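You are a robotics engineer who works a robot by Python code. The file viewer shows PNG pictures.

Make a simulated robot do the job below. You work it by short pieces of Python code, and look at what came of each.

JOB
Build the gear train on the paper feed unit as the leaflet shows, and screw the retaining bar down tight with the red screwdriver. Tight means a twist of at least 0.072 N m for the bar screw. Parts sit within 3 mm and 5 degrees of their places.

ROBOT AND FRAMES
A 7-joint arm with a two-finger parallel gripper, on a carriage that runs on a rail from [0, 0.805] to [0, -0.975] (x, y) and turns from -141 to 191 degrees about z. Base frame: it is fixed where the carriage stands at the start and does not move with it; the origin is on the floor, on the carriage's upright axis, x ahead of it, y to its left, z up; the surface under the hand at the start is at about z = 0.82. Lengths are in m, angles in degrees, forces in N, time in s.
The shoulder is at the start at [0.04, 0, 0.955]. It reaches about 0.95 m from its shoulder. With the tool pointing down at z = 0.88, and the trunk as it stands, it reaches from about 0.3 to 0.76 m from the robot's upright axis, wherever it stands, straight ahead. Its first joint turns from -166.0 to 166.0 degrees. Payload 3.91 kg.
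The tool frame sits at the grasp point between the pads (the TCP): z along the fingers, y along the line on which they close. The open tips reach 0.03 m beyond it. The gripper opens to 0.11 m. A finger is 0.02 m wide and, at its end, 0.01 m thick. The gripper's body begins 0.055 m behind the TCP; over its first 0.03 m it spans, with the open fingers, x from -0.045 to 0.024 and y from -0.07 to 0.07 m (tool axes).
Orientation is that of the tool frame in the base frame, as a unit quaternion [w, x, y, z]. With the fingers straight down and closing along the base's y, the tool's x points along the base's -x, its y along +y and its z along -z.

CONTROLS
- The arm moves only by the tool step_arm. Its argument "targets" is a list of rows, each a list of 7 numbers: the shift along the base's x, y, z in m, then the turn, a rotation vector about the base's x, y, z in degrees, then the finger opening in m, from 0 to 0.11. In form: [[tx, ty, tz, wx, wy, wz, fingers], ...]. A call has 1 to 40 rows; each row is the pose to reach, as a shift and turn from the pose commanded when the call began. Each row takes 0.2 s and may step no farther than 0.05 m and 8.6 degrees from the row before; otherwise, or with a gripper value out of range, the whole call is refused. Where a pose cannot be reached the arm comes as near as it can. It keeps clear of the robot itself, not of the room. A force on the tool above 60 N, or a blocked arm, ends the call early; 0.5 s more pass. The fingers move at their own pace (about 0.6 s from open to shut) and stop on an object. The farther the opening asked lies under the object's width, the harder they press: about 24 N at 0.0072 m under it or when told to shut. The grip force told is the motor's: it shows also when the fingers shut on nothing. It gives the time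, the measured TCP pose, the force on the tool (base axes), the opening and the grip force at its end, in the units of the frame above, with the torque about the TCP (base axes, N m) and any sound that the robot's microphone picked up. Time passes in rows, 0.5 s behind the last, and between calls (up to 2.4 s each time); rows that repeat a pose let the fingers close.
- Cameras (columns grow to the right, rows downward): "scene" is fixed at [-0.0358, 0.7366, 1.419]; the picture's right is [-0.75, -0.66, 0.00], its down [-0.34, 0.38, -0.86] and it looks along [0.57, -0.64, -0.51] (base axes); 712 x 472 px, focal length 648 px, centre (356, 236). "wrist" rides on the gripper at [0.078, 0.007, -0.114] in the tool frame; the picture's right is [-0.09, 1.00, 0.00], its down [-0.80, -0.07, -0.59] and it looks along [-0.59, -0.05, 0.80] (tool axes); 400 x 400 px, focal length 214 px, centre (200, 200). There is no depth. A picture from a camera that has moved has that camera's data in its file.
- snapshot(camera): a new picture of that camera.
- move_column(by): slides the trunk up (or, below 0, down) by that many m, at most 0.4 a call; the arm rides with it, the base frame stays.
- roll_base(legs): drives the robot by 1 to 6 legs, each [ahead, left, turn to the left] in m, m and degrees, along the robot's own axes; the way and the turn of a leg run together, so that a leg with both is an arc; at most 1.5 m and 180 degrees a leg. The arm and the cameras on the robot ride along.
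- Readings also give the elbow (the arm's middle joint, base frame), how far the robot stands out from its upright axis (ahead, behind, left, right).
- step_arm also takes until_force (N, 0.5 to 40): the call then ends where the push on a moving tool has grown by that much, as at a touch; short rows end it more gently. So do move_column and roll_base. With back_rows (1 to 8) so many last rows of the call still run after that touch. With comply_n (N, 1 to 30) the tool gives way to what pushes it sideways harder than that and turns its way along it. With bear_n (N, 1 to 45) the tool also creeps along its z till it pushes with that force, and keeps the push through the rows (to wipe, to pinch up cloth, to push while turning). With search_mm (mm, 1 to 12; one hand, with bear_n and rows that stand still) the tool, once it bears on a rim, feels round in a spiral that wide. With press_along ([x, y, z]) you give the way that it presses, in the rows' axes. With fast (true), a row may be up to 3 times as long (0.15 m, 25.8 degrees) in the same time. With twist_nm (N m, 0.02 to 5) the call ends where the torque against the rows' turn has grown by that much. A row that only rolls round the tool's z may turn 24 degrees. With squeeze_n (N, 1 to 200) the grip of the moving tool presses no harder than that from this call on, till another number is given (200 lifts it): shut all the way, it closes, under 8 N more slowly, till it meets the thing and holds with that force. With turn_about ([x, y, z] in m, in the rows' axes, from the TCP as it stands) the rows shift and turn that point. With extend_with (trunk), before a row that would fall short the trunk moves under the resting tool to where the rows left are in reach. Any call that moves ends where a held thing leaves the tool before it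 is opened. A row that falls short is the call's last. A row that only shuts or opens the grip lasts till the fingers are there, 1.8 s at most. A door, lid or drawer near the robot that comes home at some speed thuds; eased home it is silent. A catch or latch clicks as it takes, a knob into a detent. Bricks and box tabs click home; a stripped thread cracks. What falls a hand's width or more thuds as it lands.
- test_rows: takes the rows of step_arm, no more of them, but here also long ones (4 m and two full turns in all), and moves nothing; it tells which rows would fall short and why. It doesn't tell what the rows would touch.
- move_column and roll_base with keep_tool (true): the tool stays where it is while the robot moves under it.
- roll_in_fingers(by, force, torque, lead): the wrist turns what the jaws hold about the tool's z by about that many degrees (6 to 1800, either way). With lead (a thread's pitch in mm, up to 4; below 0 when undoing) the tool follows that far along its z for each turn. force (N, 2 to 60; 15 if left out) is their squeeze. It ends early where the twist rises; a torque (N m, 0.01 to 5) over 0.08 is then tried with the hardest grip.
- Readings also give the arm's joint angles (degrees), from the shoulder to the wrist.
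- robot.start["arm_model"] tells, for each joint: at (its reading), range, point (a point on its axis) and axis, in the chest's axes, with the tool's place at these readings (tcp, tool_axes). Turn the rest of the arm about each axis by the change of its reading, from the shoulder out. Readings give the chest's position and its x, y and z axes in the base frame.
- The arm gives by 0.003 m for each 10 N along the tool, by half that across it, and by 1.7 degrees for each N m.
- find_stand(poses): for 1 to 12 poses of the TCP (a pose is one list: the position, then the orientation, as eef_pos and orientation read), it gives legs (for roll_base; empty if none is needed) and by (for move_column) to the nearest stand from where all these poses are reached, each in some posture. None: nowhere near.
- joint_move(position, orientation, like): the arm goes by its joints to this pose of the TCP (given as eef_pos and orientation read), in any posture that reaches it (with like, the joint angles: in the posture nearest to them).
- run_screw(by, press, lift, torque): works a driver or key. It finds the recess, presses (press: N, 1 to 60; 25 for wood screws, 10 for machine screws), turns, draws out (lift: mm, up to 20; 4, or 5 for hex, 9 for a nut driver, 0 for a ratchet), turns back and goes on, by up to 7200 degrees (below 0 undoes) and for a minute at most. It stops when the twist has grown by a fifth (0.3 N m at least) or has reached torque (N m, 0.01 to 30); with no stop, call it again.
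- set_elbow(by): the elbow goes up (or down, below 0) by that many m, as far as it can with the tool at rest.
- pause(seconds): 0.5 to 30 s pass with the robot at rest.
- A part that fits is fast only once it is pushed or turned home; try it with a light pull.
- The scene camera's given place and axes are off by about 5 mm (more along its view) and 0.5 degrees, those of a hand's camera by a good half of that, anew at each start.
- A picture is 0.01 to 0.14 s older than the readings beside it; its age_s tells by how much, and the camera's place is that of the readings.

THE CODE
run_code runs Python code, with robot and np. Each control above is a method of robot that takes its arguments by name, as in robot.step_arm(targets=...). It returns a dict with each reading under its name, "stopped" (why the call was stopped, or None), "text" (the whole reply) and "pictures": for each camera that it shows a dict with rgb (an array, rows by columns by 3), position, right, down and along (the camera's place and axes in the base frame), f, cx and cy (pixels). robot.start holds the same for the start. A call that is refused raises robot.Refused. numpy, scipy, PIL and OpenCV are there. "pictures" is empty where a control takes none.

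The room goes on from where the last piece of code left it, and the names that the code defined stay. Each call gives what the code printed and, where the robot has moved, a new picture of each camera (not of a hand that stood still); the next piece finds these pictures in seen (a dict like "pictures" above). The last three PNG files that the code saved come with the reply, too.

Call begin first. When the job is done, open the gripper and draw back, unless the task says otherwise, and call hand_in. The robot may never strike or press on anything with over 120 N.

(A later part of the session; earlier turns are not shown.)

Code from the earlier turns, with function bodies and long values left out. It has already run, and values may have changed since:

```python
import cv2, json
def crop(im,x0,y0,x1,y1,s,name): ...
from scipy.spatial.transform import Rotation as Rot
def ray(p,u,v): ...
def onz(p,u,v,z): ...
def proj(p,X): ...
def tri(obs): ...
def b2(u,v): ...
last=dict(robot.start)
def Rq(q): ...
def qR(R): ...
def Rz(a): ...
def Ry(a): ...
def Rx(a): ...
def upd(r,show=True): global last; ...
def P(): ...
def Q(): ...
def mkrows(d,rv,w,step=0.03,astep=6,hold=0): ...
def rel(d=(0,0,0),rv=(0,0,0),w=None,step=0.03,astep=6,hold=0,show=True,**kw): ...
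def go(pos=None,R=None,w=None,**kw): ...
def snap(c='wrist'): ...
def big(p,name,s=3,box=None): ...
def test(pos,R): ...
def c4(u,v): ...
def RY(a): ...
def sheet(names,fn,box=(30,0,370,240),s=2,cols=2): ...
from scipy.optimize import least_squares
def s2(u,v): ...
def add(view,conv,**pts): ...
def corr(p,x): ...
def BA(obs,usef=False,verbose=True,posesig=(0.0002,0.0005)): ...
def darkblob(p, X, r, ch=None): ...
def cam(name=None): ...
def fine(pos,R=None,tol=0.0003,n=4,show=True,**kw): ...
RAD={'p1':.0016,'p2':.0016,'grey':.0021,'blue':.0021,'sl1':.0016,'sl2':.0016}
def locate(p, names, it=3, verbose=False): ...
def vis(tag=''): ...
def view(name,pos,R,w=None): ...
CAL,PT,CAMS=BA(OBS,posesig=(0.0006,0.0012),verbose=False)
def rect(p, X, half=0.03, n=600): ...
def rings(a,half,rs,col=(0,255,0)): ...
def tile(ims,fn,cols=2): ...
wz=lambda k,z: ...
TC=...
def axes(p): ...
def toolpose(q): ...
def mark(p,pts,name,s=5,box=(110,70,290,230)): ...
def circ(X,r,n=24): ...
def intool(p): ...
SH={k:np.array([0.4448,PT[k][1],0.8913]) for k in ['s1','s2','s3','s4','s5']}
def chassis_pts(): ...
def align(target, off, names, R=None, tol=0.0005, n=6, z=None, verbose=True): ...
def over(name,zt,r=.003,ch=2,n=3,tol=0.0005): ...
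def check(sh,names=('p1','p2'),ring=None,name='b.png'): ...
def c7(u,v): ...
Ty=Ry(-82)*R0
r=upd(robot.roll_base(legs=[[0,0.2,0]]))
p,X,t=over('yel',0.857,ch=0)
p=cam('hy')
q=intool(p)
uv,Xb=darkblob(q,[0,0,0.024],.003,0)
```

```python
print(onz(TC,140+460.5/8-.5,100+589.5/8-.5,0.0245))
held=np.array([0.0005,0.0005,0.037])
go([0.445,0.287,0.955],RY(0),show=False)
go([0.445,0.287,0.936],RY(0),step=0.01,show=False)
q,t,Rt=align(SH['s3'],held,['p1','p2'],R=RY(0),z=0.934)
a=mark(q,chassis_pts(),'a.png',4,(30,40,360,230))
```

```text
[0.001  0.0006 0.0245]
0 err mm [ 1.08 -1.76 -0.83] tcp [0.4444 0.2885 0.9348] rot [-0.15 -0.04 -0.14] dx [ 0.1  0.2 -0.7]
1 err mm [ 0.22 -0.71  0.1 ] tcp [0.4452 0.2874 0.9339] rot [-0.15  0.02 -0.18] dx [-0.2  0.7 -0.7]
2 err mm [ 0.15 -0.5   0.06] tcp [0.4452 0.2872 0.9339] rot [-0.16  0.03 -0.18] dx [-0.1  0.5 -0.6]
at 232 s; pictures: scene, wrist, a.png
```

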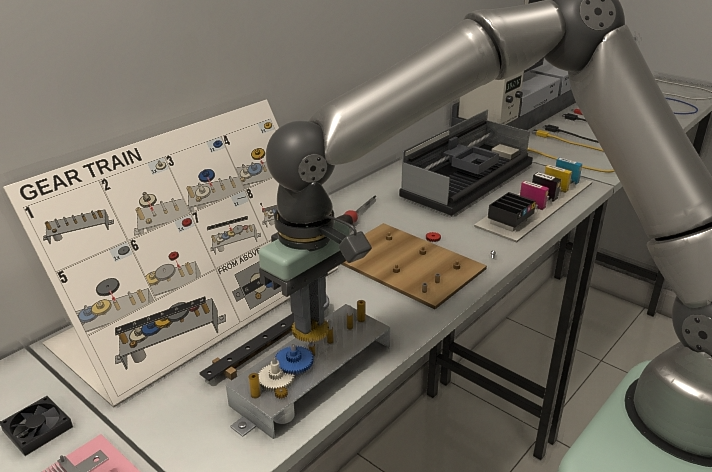

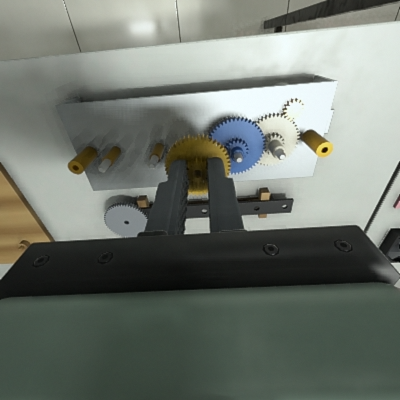

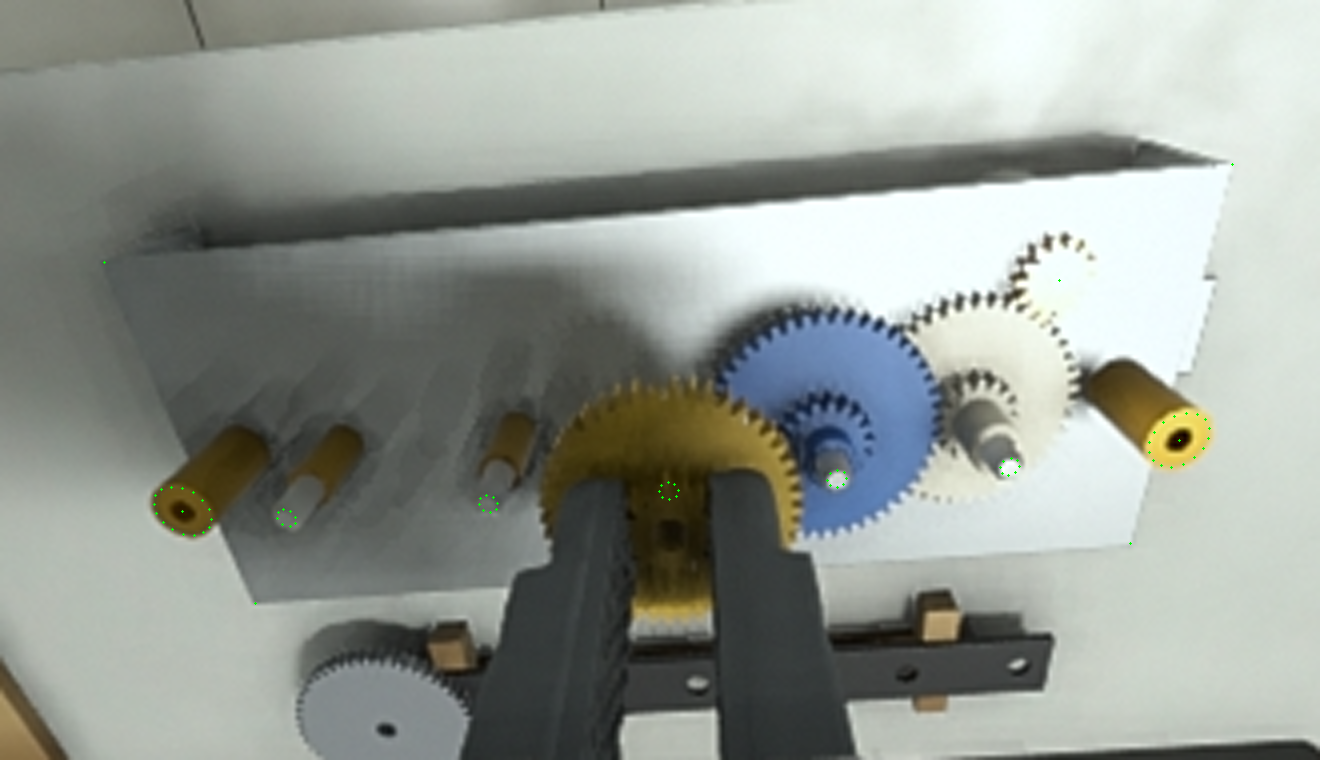

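```python
rel([0,0,-0.013],step=0.001,until_force=5,hold=2)
q,t,Rt=check(SH['s3'])
if t[2]<0.925:
    rel([0,0,0.906-t[2]],step=0.001,until_force=6,hold=2)
    q,t,Rt=check(SH['s3'])
```

```text
t 235.6 pos [0.4449, 0.2864, 0.923] rot [ 0.3 -0.1  0.1] F [2.1, 1.8, 1.0] T [0.08, -0.07, 0.01] w 0.014 g 23.7 stop None
    ['mean force: [2.55, 2.24, 1.2]', "joints allow a turn about the tool's z of: [130.0, -260.0]"]
tcp [0.4452 0.2862 0.9225] dx [-1.2 -0.4  0. ] off [-0.1 -0.4 -5.8]
t 239.5 pos [0.4458, 0.2857, 0.9089] rot [0.  0.  0.1] F [1.3, -1.1, 0.7] T [-0.01, -0.01, 0.02] w 0.014 g 23.2 stop stopped in row 17: the force on the tool changed by as much as was asked; the commanded pose now lies on the row's line, as far along as the tool got
    ["joints allow a turn about the tool's z of: [130.0, -260.0]", "stopped in row 17: the force on the tool changed by as much as was asked; the commanded pose now lies on the row's line, as far along as the tool got"]
tcp [0.4453 0.2869 0.9089] dx [-0.1 -0.5 -0.4] off [ -0.1   0.1 -19.4]
at 239 s; pictures: scene, wrist, b.png
```

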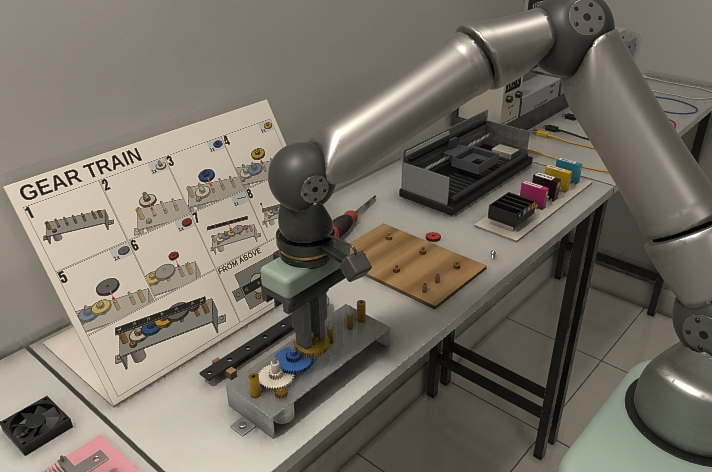

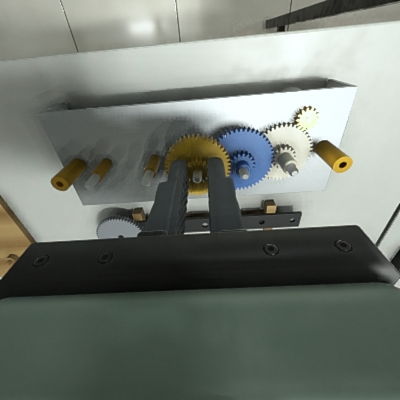

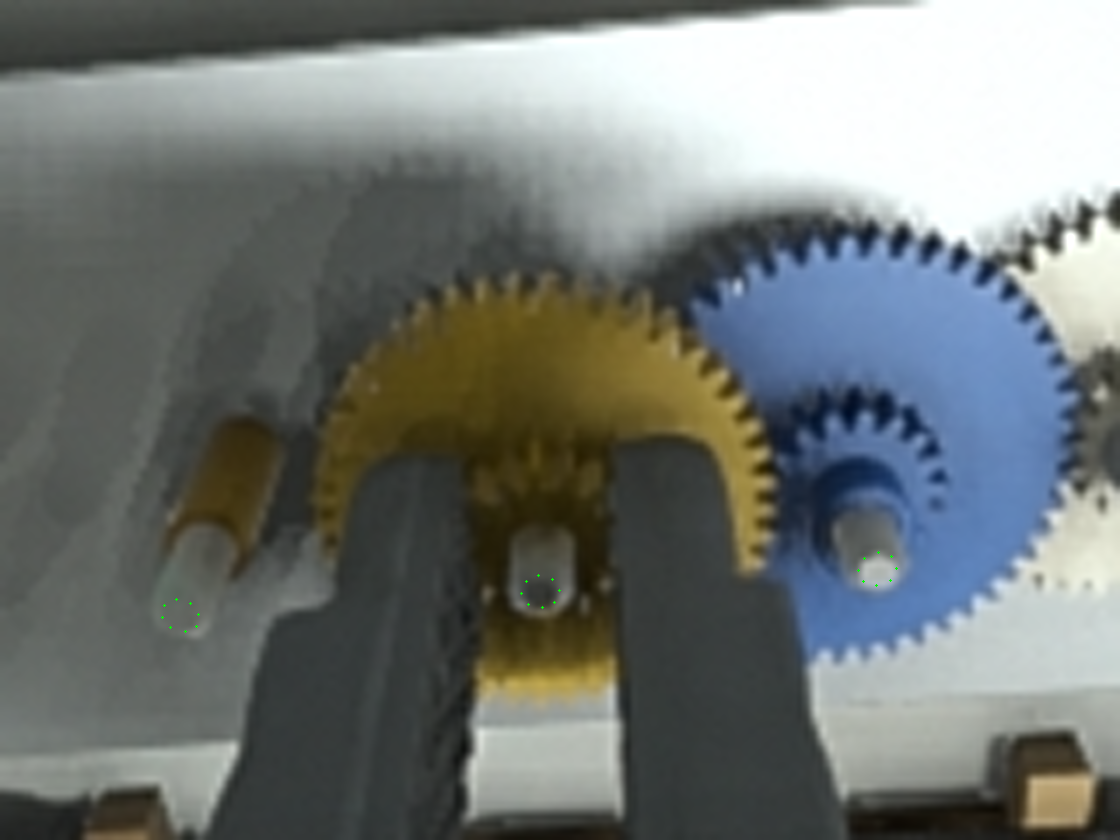

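```python
rel(hold=4,bear_n=4)
rel(rv=(0,0,-5),astep=1,hold=2,bear_n=4)
q2,t,Rt=check(SH['s3'],name='c.png')
rel(w=0.022,hold=2)
rel([0,0,0.04],step=0.01,show=False)
go([0.50,0.22,0.955],RY(-45),w=0.07,show=False)
go([0.545,0.189,0.92],RY(-90),show=False)
p=cam('g0');big(p,'a.png',5,(80,30,320,230))
big(snap('scene'),'b.png',6,(240,230,420,410))
```

```text
t 240.7 pos [0.4458, 0.2857, 0.9089] rot [0.  0.  0.1] F [0.2, -0.7, 3.2] T [-0.01, 0.01, -0.02] w 0.014 g 24.1 stop None
    ['mean force: [0.17, -0.49, 3.98]', "joints allow a turn about the tool's z of: [130.0, -260.0]"]
t 242.4 pos [0.4458, 0.2859, 0.9089] rot [-0.1 -0.2 -4.8] F [2.7, -2.8, 3.0] T [-0.05, -0.06, -0.01] w 0.014 g 24.6 stop None
    ['mean force: [1.6, -2.38, 4.64]', "joints allow a turn about the tool's z of: [120.0, -260.0]"]
tcp [0.4452 0.2872 0.9089] dx [ 0.3  1.3 -1.3] off [  0.1   0.2 -19.4]
t 243.6 pos [0.4457, 0.2859, 0.909] rot [-0.1 -0.2 -4.8] F [-0.5, -0.1, 0.5] T [0.01, 0.0, -0.03] w 0.0216 g 0.2 stop None
    ['mean force: [-0.16, -0.1, -0.06]', "joints allow a turn about the tool's z of: [120.0, -260.0]"]
at 249 s; pictures: scene, wrist, c.png, a.png, b.png
```

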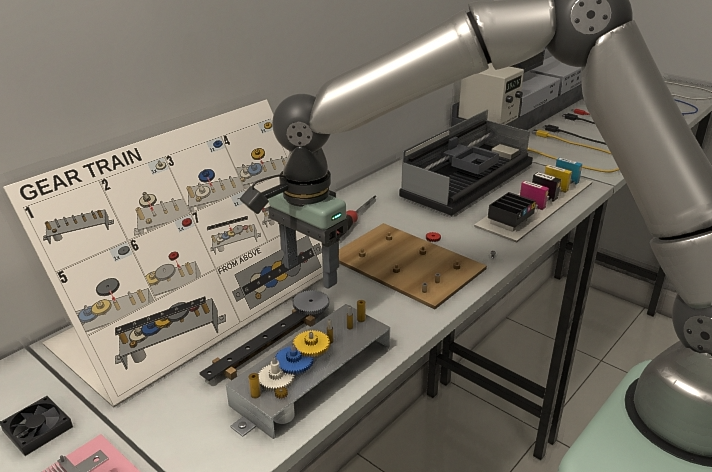

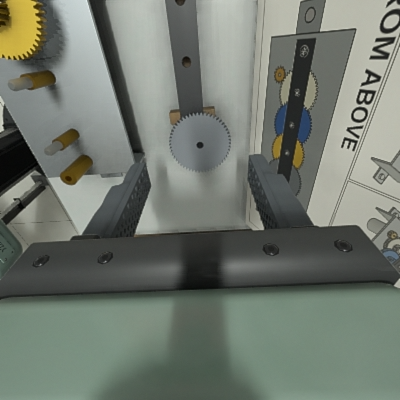

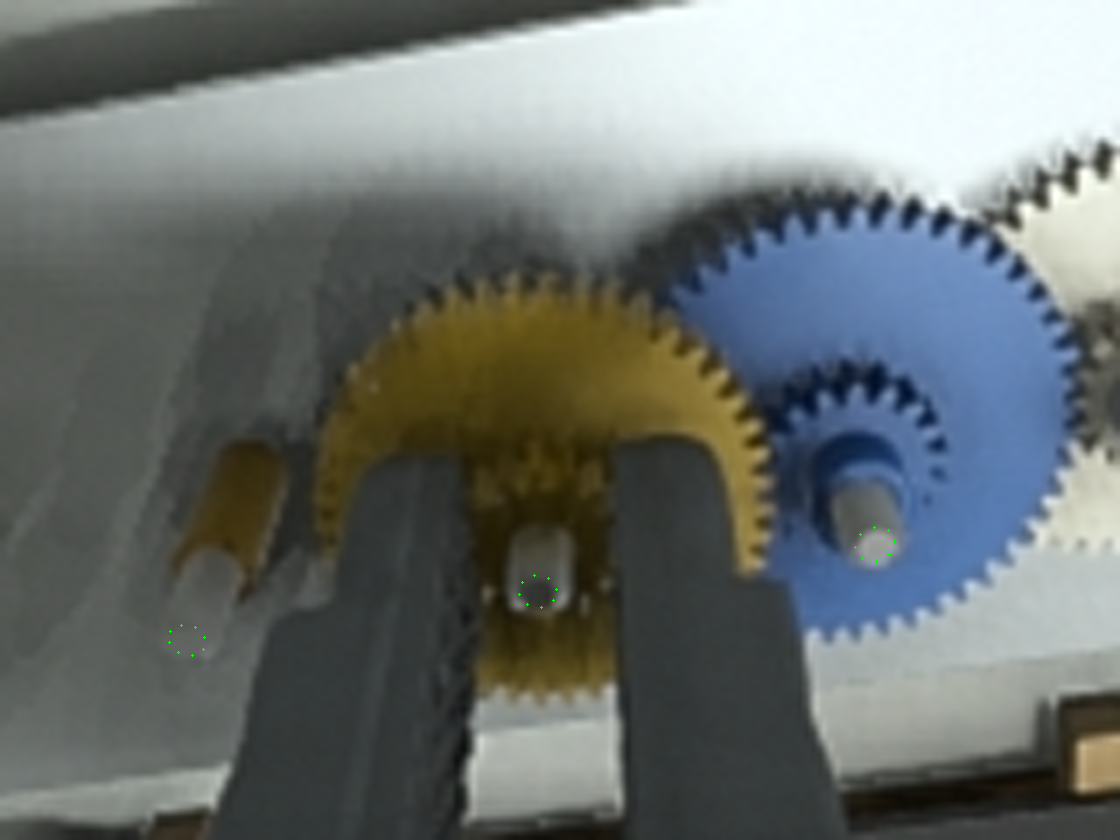

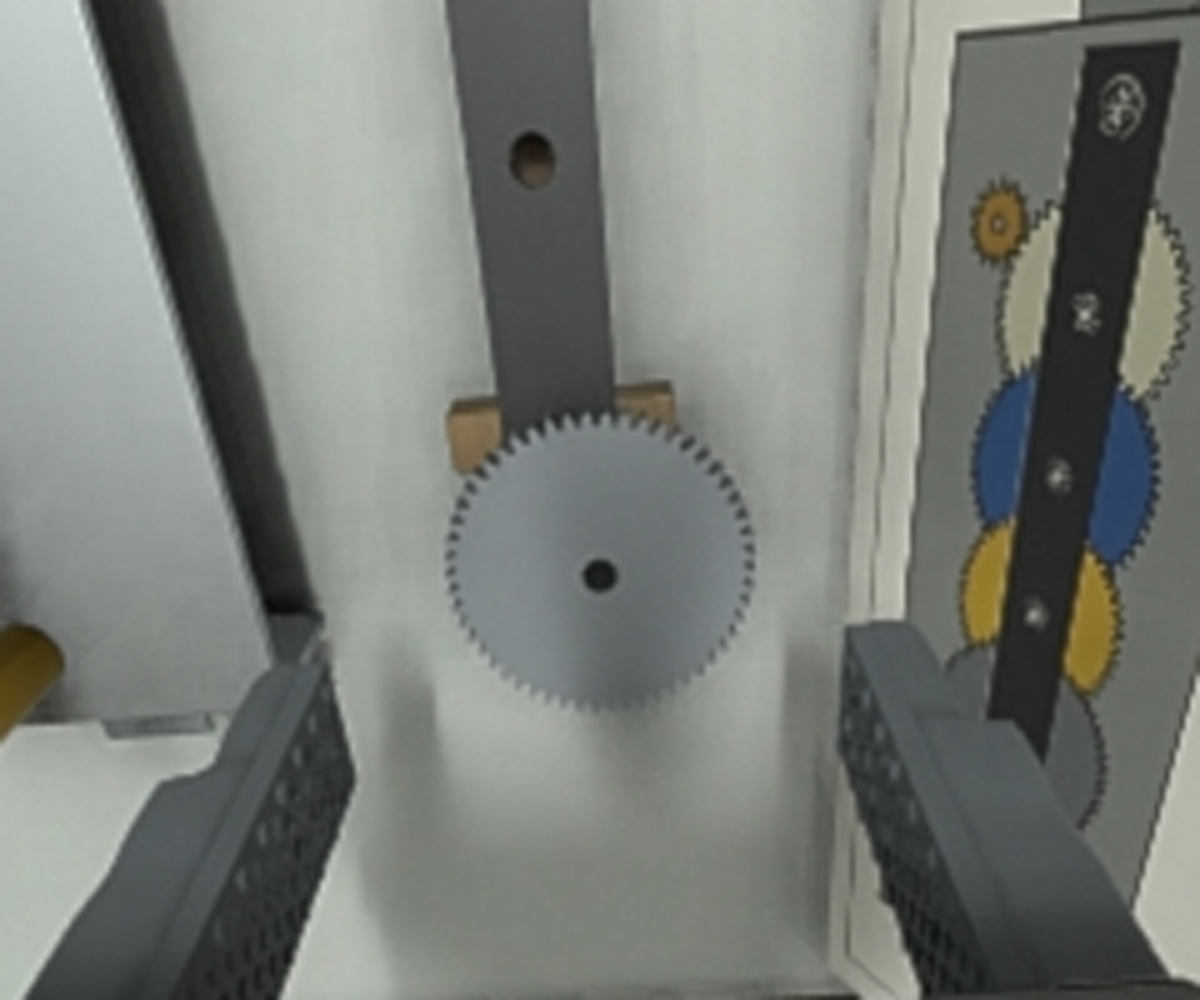

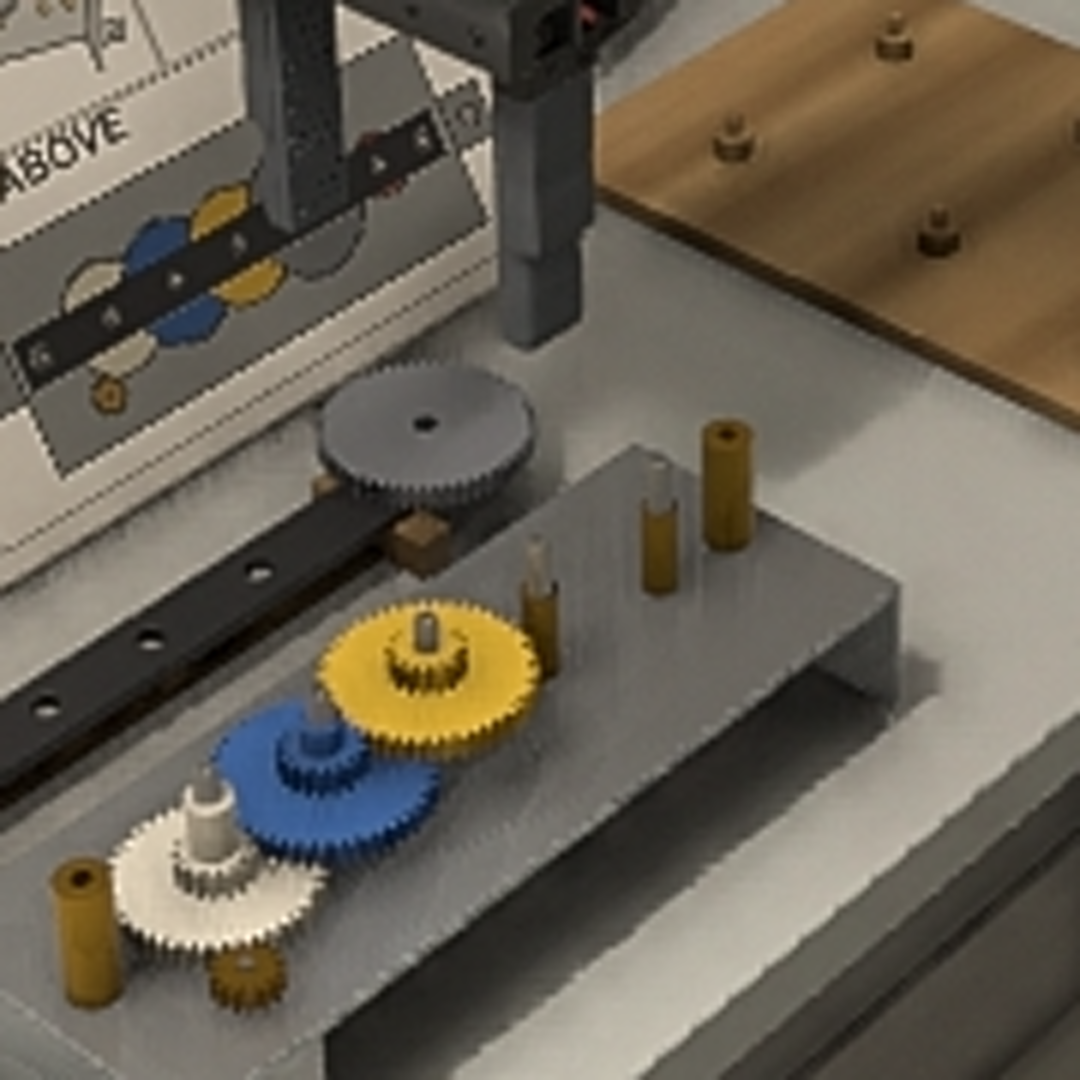

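```python
print('leaflet foot',onz(p,80+850/5,30+600/5,0.82),onz(p,80+880/5,30+30/5,0.82))
rel(w=0.068,show=False)
p,X,t=over('grey',0.885,n=2)
p,X,t=over('grey',0.862)
mark(p,circ(X,.028,48),'a.png',6,(110,80,290,230))
```

```text
leaflet foot [0.5941 0.172  0.82  ] [0.5937 0.264  0.82  ]
[0.5446 0.1898 0.8406] [0.543  0.1896 0.9185] [  1.6   0.2 -77.9]
[0.5466 0.1893 0.8406] [0.5467 0.1891 0.8855] [ -0.2   0.3 -44.9]
[0.5466 0.1893 0.8406] [0.5467 0.1891 0.8855] [ -0.2   0.3 -44.9]
[0.5457 0.1878 0.8406] [0.5466 0.188  0.8613] [ -0.9  -0.2 -20.7]
[0.5463 0.1887 0.8406] [0.5463 0.1879 0.8607] [ -0.    0.9 -20.1]
at 253 s; pictures: scene, wrist, a.png
```

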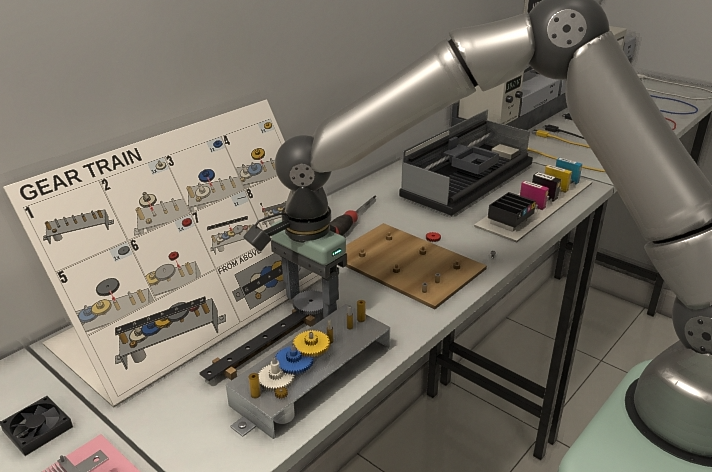

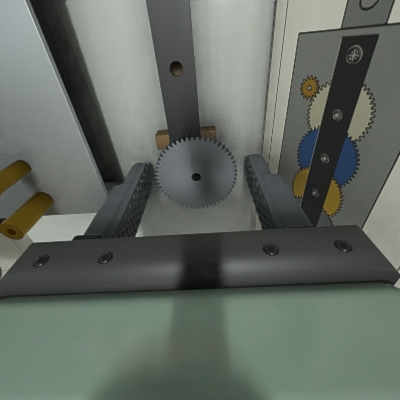

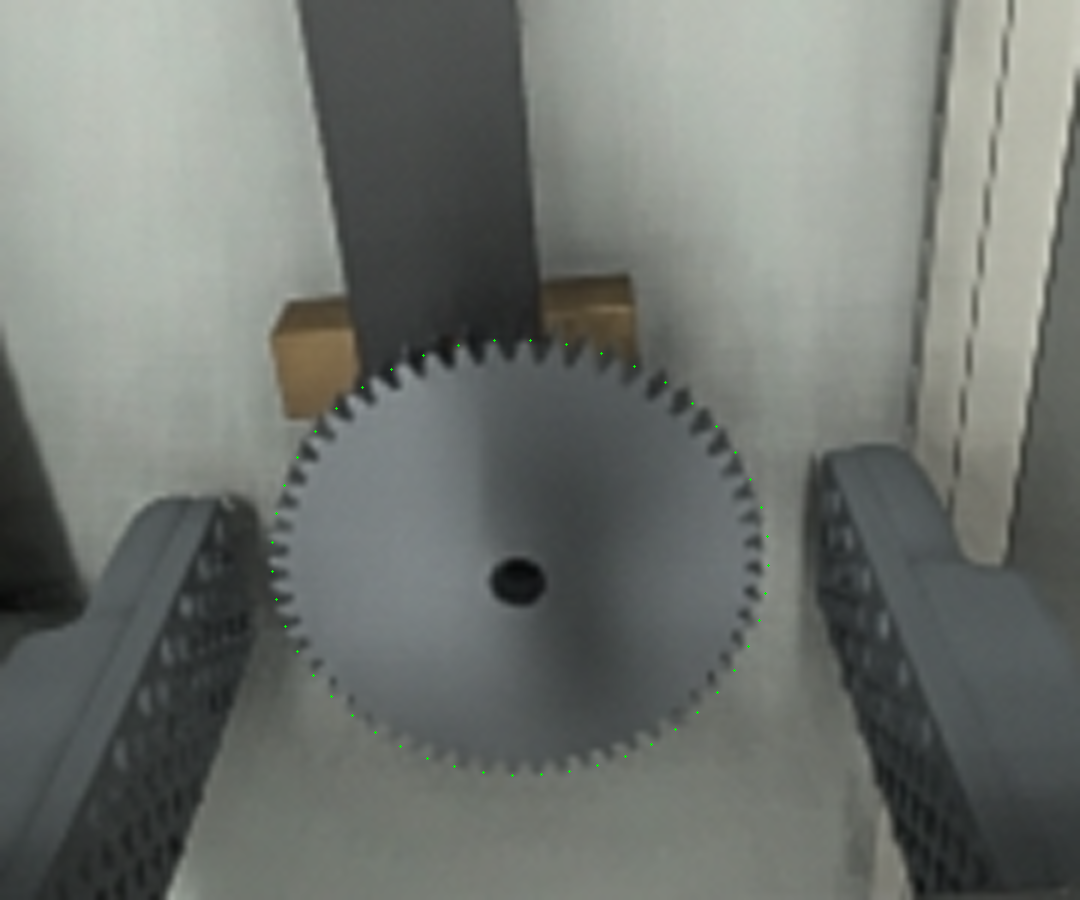

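```python
rel(w=0.061,hold=1,show=False)
rel(w=0.0,hold=2)
rel([0,0,0.015],step=0.005)
rel([-0.01,0,0.07])
p=cam('hg');q=intool(p)
uv,Xb=darkblob(q,[0,0,0.0205],.003,2);print(Xb)
mark(q,circ(Xb,.028,48)+circ(Xb,.003,12),'a.png',6,(110,80,290,230))
```

```text
t 254.8 pos [0.5463, 0.1872, 0.8617] rot [ -0.1   0.1 -89.8] F [0.5, 1.0, 0.3] T [0.0, 0.02, 0.01] w 0.0518 g 23.6 stop None
    ['mean force: [-0.18, -0.14, 0.09]', "joints allow a turn about the tool's z of: [110.0, -330.0]"]
t 255.7 pos [0.5469, 0.188, 0.8772] rot [ -0.1   0.1 -89.8] F [0.1, -0.9, -0.2] T [-0.02, 0.04, -0.03] w 0.0518 g 24.1 stop None
    ["joints allow a turn about the tool's z of: [110.0, -330.0]"]
t 256.8 pos [0.5368, 0.1891, 0.9485] rot [ -0.1   0.1 -89.8] F [-0.2, 0.0, -0.6] T [-0.01, 0.02, 0.02] w 0.0518 g 23.9 stop None
    ["joints allow a turn about the tool's z of: [50.0, -330.0]"]
[-0.0008  0.0007  0.0205]
at 257 s; pictures: scene, wrist, a.png
```

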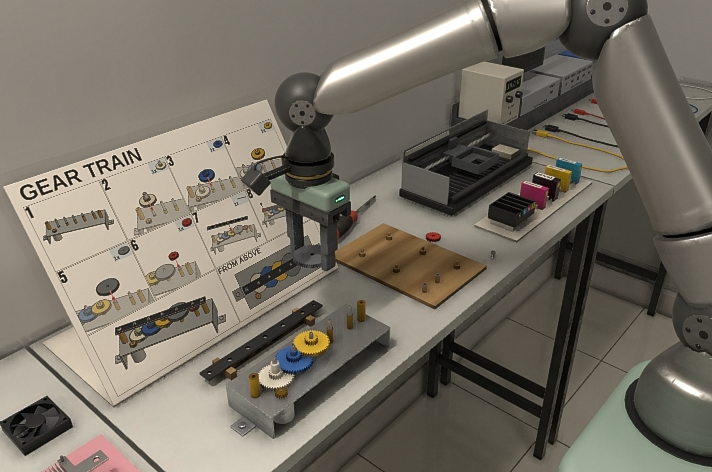

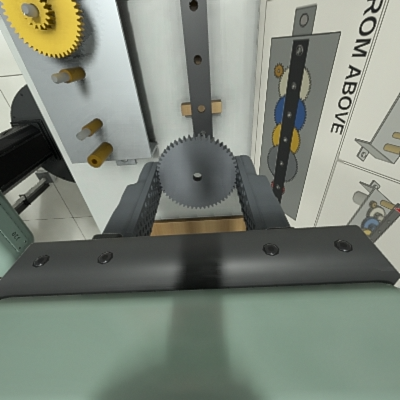

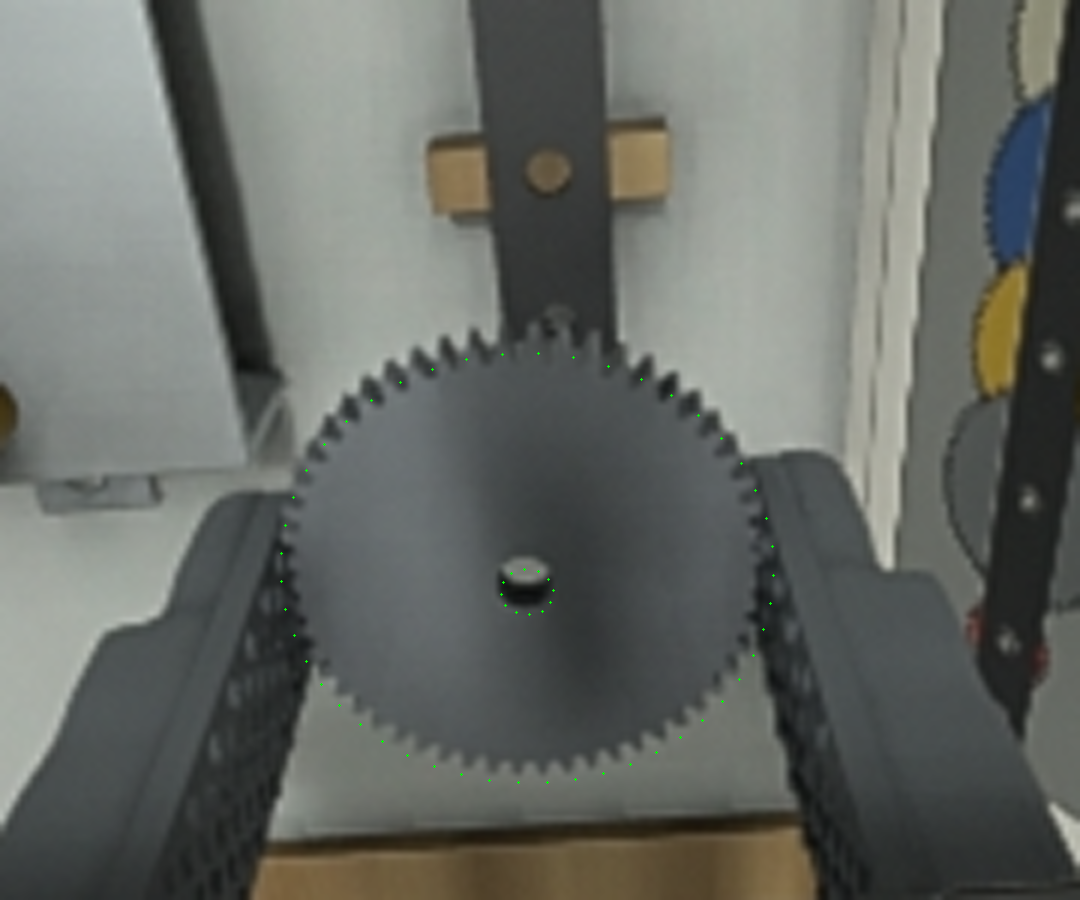

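```python
b=onz(TC,110+525.5/6-.5,80+580.5/6-.5,0.0205);print(b)
held=np.array([b[0],b[1],0.0265])
def colblob(p,X,r):
    g=np.linspace(-1.9*r,1.9*r,61); gx,gy=np.meshgrid(g,g);rr=np.hypot(gx,gy)
    Xc=np.array(X,float);im=p['rgb'].astype(np.float32)
    for it in range(5):
        pts=np.stack([Xc[0]+gx,Xc[1]+gy,np.full_like(gx,Xc[2])],-1)
        d=pts-p['position']; w=d@p['along']
        u=(p['cx']+p['f']*(d@p['right'])/w).astype(np.float32);v=(p['cy']+p['f']*(d@p['down'])/w).astype(np.float32)
        a=cv2.remap(im,u,v,cv2.INTER_CUBIC)
        bg=np.median(a[(rr>1.4*r)&(rr<1.9*r)],0);D=np.linalg.norm(a-bg,axis=-1);hi=min(np.percentile(D[rr<r],50),40)
        wt=np.clip((D-0.3*hi)/(0.4*hi+1e-6),0,1)*(rr<1.55*r)
        Xc[0]+=(wt*gx).sum()/wt.sum();Xc[1]+=(wt*gy).sum()/wt.sum()
    return proj(p,Xc),Xc
go([0.445,0.252,0.95],RY(-90),show=False)
go([0.445,0.252,0.928],RY(-90),step=0.01)
p=cam('i4')
mark(p,chassis_pts()+sum([circ(PT[k],.003,10) for k in ['h1','h2','h3','h4']],[]),'a.png',5,(110,0,370,230))
```

```text
[0.0008 0.0007 0.0205]
t 258.9 pos [0.4457, 0.251, 0.9279] rot [  0.3  -0.1 -90.3] F [0.2, -0.1, 0.4] T [0.06, 0.01, -0.03] w 0.0518 g 23.5 stop None
    ["joints allow a turn about the tool's z of: [40.0, -350.0]"]
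at 259 s; pictures: scene, wrist, a.png
```

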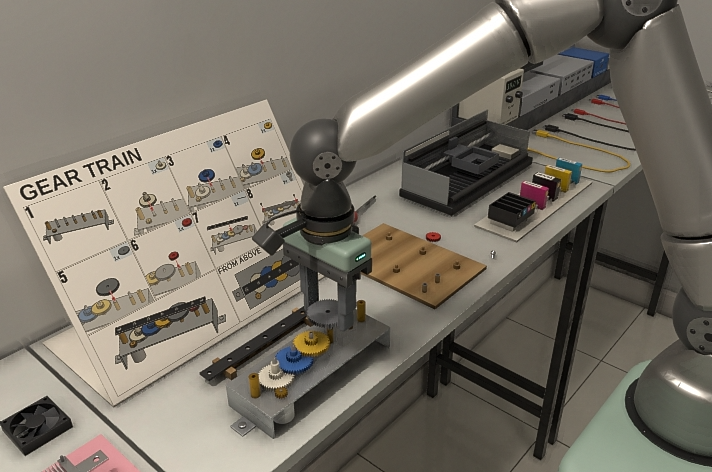

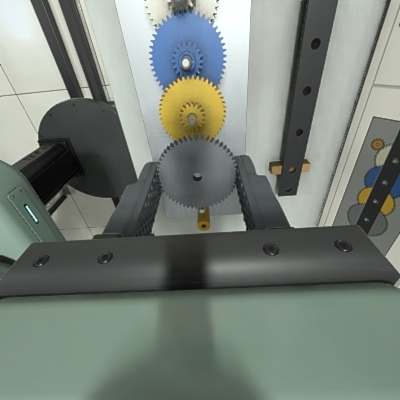

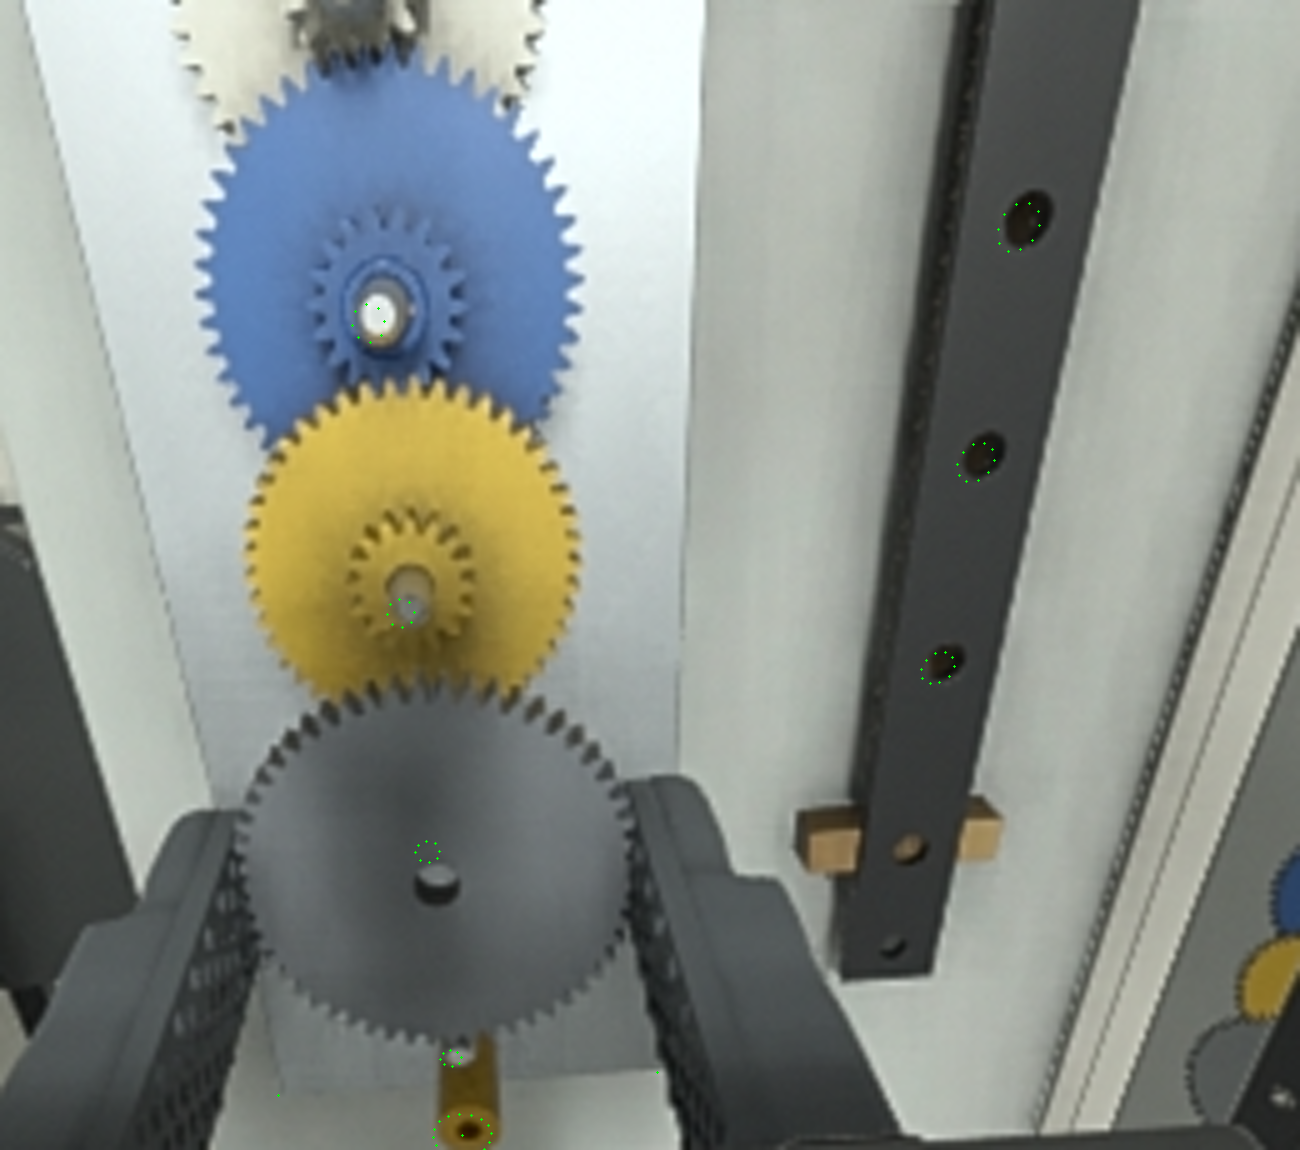

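```python
for k in SH: PT[k]=SH[k]
def detect(q,k):
    if k in('p1','p2'): return darkblob(q,PT[k],.0018,0)[0]
    if k[0]=='h': return colblob(q,PT[k],.003)[0]
    if k in SH:
        z=dict(q);z['rgb']=255-q['rgb'];return darkblob(z,PT[k],.0016,2)[0]
    return darkblob(q,PT[k],RAD[k],2)[0]
def locate(p,names,it=3,verbose=False,rot=False):
    q=dict(p)
    def mk(x):
        z=dict(p);z['position']=p['position']+x[:3]
        if rot:
            M=Rot.from_rotvec(x[3:]).as_matrix()@axes(p);z['right'],z['down'],z['along']=M.T
        return z
    x=np.zeros(6 if rot else 3)
    for i in range(it):
        uv={k:detect(q,k) for k in names}
        def f(x):
            z=mk(x)
            r=np.concatenate([proj(z,PT[k])-uv[k] for k in names])/0.2
            return np.r_[r,x[:3]/0.0008,x[3:]/0.0012]
        s=least_squares(f,x,x_scale=1e-3,loss='soft_l1');x=s.x;q=mk(x)
    if verbose: print('res',dict(zip(names,(s.fun[:2*len(names)]*0.2).round(2).reshape(-1,2).tolist())))
    return q,x[:3]
N=['p2','h2','h3','h4','s2']
q,dx=locate(p,N,verbose=True);print(dx*1000)
q,t,Rt=align(SH['s4'],held,N,R=RY(-90),z=0.9235)
mark(q,chassis_pts()+sum([circ(PT[k],.003,10) for k in ['h1','h2','h3','h4']],[]),'a.png',5,(110,0,370,230))
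```

```text
res {'p2': [-0.11, 0.07], 'h2': [0.01, -0.0], 'h3': [-0.02, 0.18], 'h4': [-0.28, 0.12], 's2': [0.19, -0.31]}
[-1.333  -0.8934  0.143 ]
0 err mm [-0.68 -2.27 -3.64] tcp [0.4447 0.2536 0.9271] rot [-0.08  0.25  0.25] dx [-1.3 -0.9  0.1]
1 err mm [ 0.27 -0.19  0.46] tcp [0.4438 0.2515 0.923 ] rot [-0.08  0.31  0.33] dx [-0.   0.  -0.2]
at 259 s; pictures: scene, wrist, a.png
```

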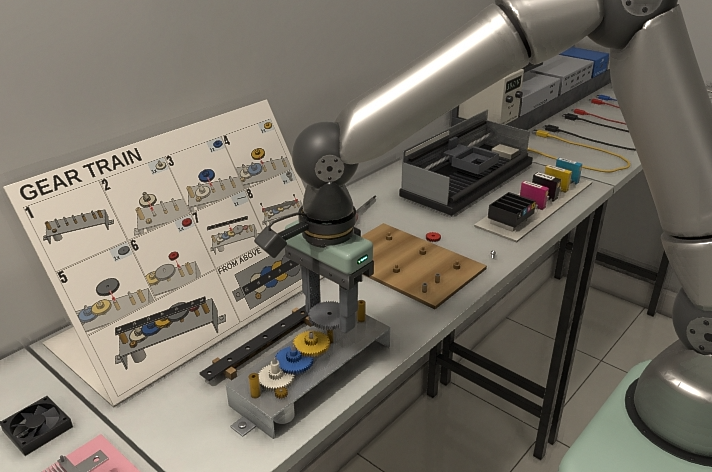

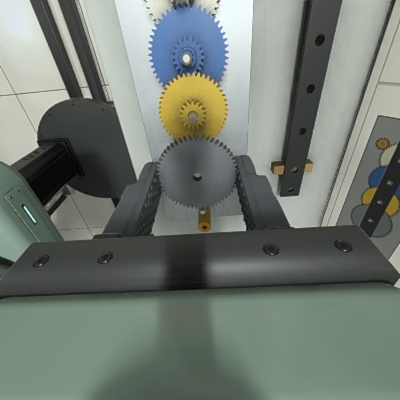

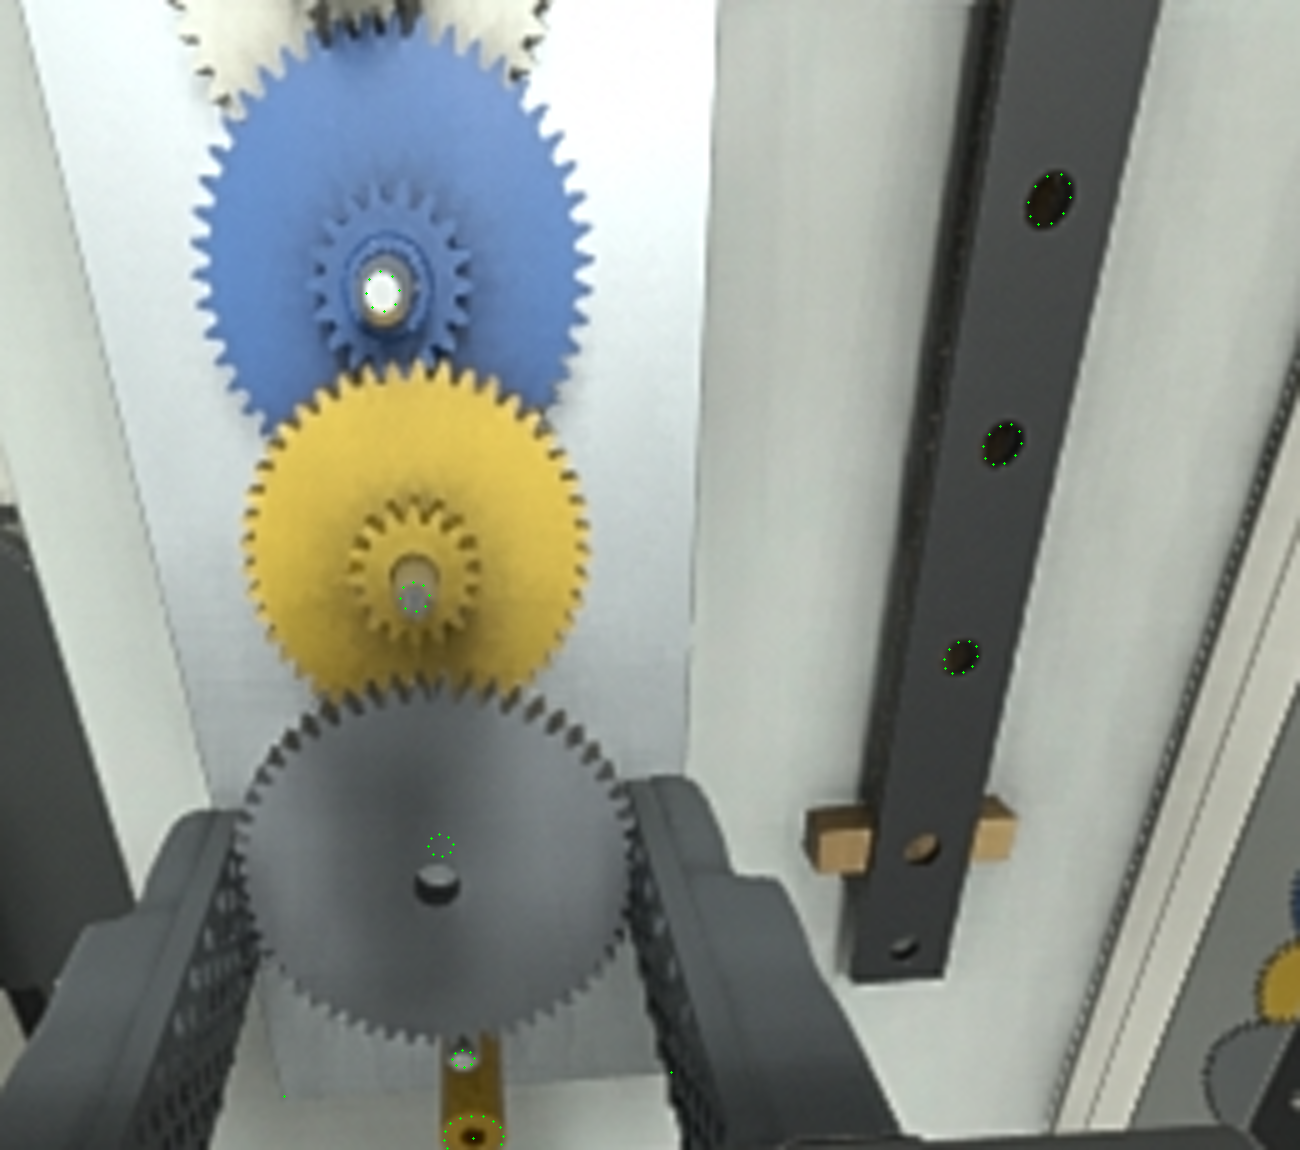

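```python
def check(sh,names=('p1','p2'),name='b.png',box=(120,80,280,230),s=7):
    p=cam();q,dx=locate(p,list(names));t,Rt=toolpose(q);print('tcp',t,'dx',(dx*1000).round(1),'off',((t+Rt.apply(held)-sh)*1000).round(1))
    mark(q,chassis_pts(),name,s,box)
    return q,t,Rt
rel([0,0,-0.02],step=0.001,until_force=5,hold=2)
q,t,Rt=check(SH['s4'],['h2','h3','h4','s2'])
```

```text
t 263.9 pos [0.4461, 0.2512, 0.9048] rot [ -0.1  -0.1 -90.3] F [-2.7, -0.9, 0.7] T [-0.03, 0.02, -0.01] w 0.0518 g 24.1 stop None
    ['mean force: [-2.52, -1.6, 0.53]', "joints allow a turn about the tool's z of: [40.0, -350.0]"]
tcp [0.4446 0.252  0.9044] dx [-0.3  0.8  0.4] off [  0.3   0.5 -13.4]
at 264 s; pictures: scene, wrist, b.png
```

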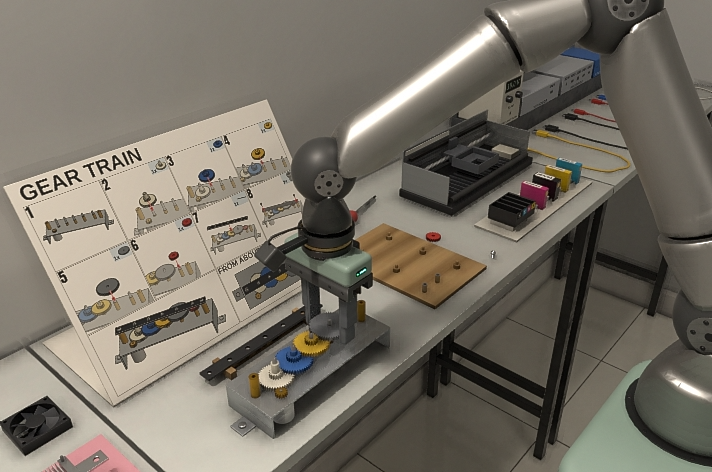

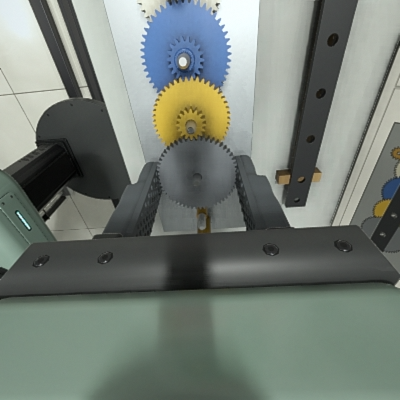

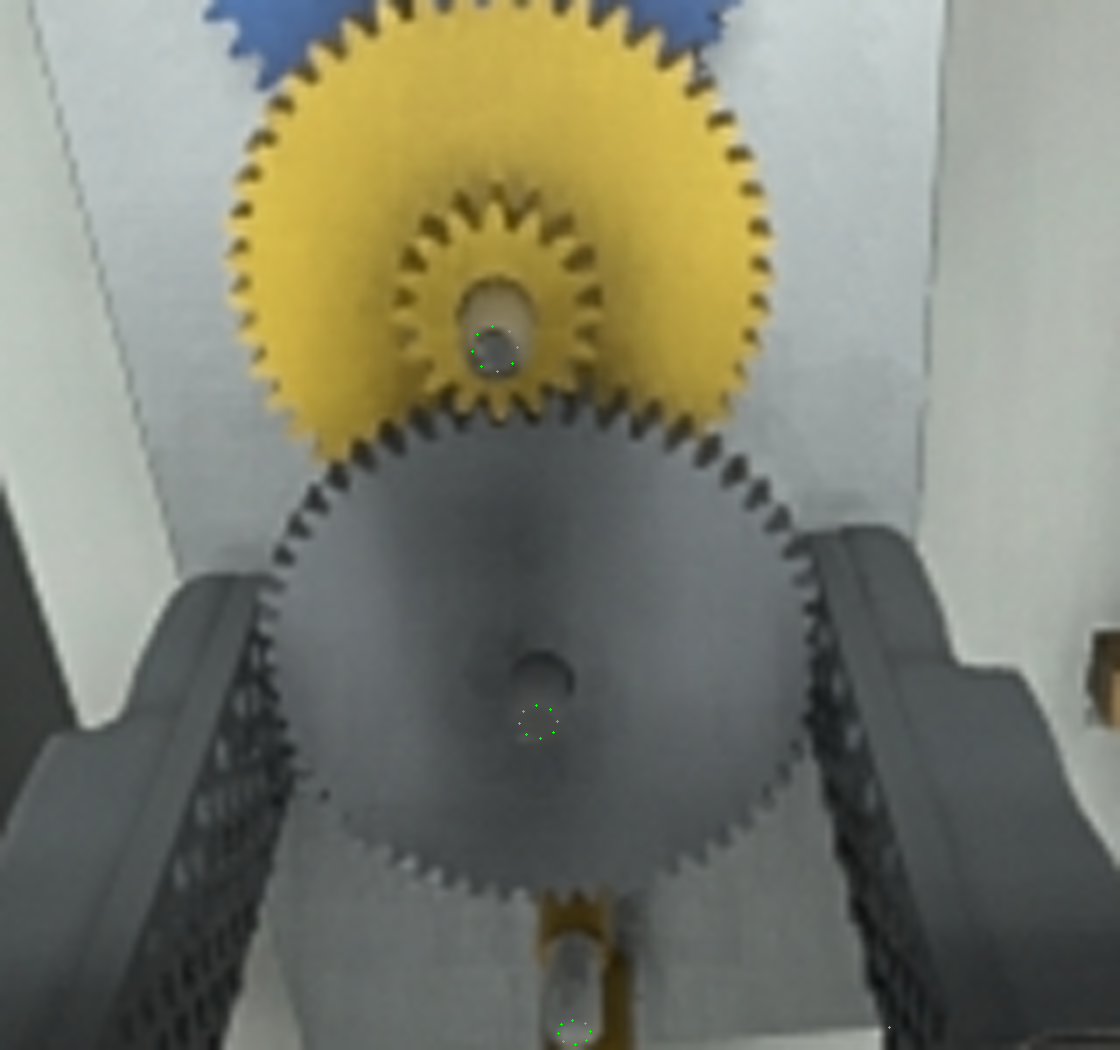

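```python
rel(hold=5,bear_n=4)
q,t,Rt=check(SH['s4'],['h2','h3','h4','s2'])
rel(w=0.066,hold=2)
rel([0,0,0.045],step=0.01,show=False)
go([0.50,0.05,0.96],RY(-90),w=0.042,show=False)
go([0.532,-0.114,0.95],RY(-90),show=False)
go([0.532,-0.114,0.90],RY(-90))
p=cam('r0');mark(p,circ(PT['red'],.0135),'a.png',5,(80,30,320,230))
```

```text
t 265.3 pos [0.4461, 0.2511, 0.9045] rot [ -0.1  -0.1 -90.3] F [-2.8, -1.9, 2.4] T [-0.04, 0.06, 0.03] w 0.0518 g 23.2 stop None
    ['mean force: [-3.56, -1.11, 3.25]', "joints allow a turn about the tool's z of: [40.0, -350.0]"]
tcp [0.4446 0.2519 0.9041] dx [-0.3  0.7  0.4] off [  0.4   0.5 -13.7]
t 266.7 pos [0.446, 0.2511, 0.9045] rot [  0.1  -0.1 -90.3] F [0.1, -0.3, -0.3] T [-0.01, 0.0, 0.0] w 0.0656 g 0.1 stop None
    ['mean force: [-0.18, -0.06, -0.02]', "joints allow a turn about the tool's z of: [40.0, -350.0]"]
t 272.5 pos [0.5311, -0.1142, 0.8999] rot [ -0.5  -0.3 -90.2] F [-0.2, 0.3, 1.1] T [0.0, -0.01, 0.0] w 0.0418 g 0.0 stop None
    ["joints allow a turn about the tool's z of: [90.0, -300.0]"]
at 272 s; pictures: scene, wrist, b.png, a.png
```

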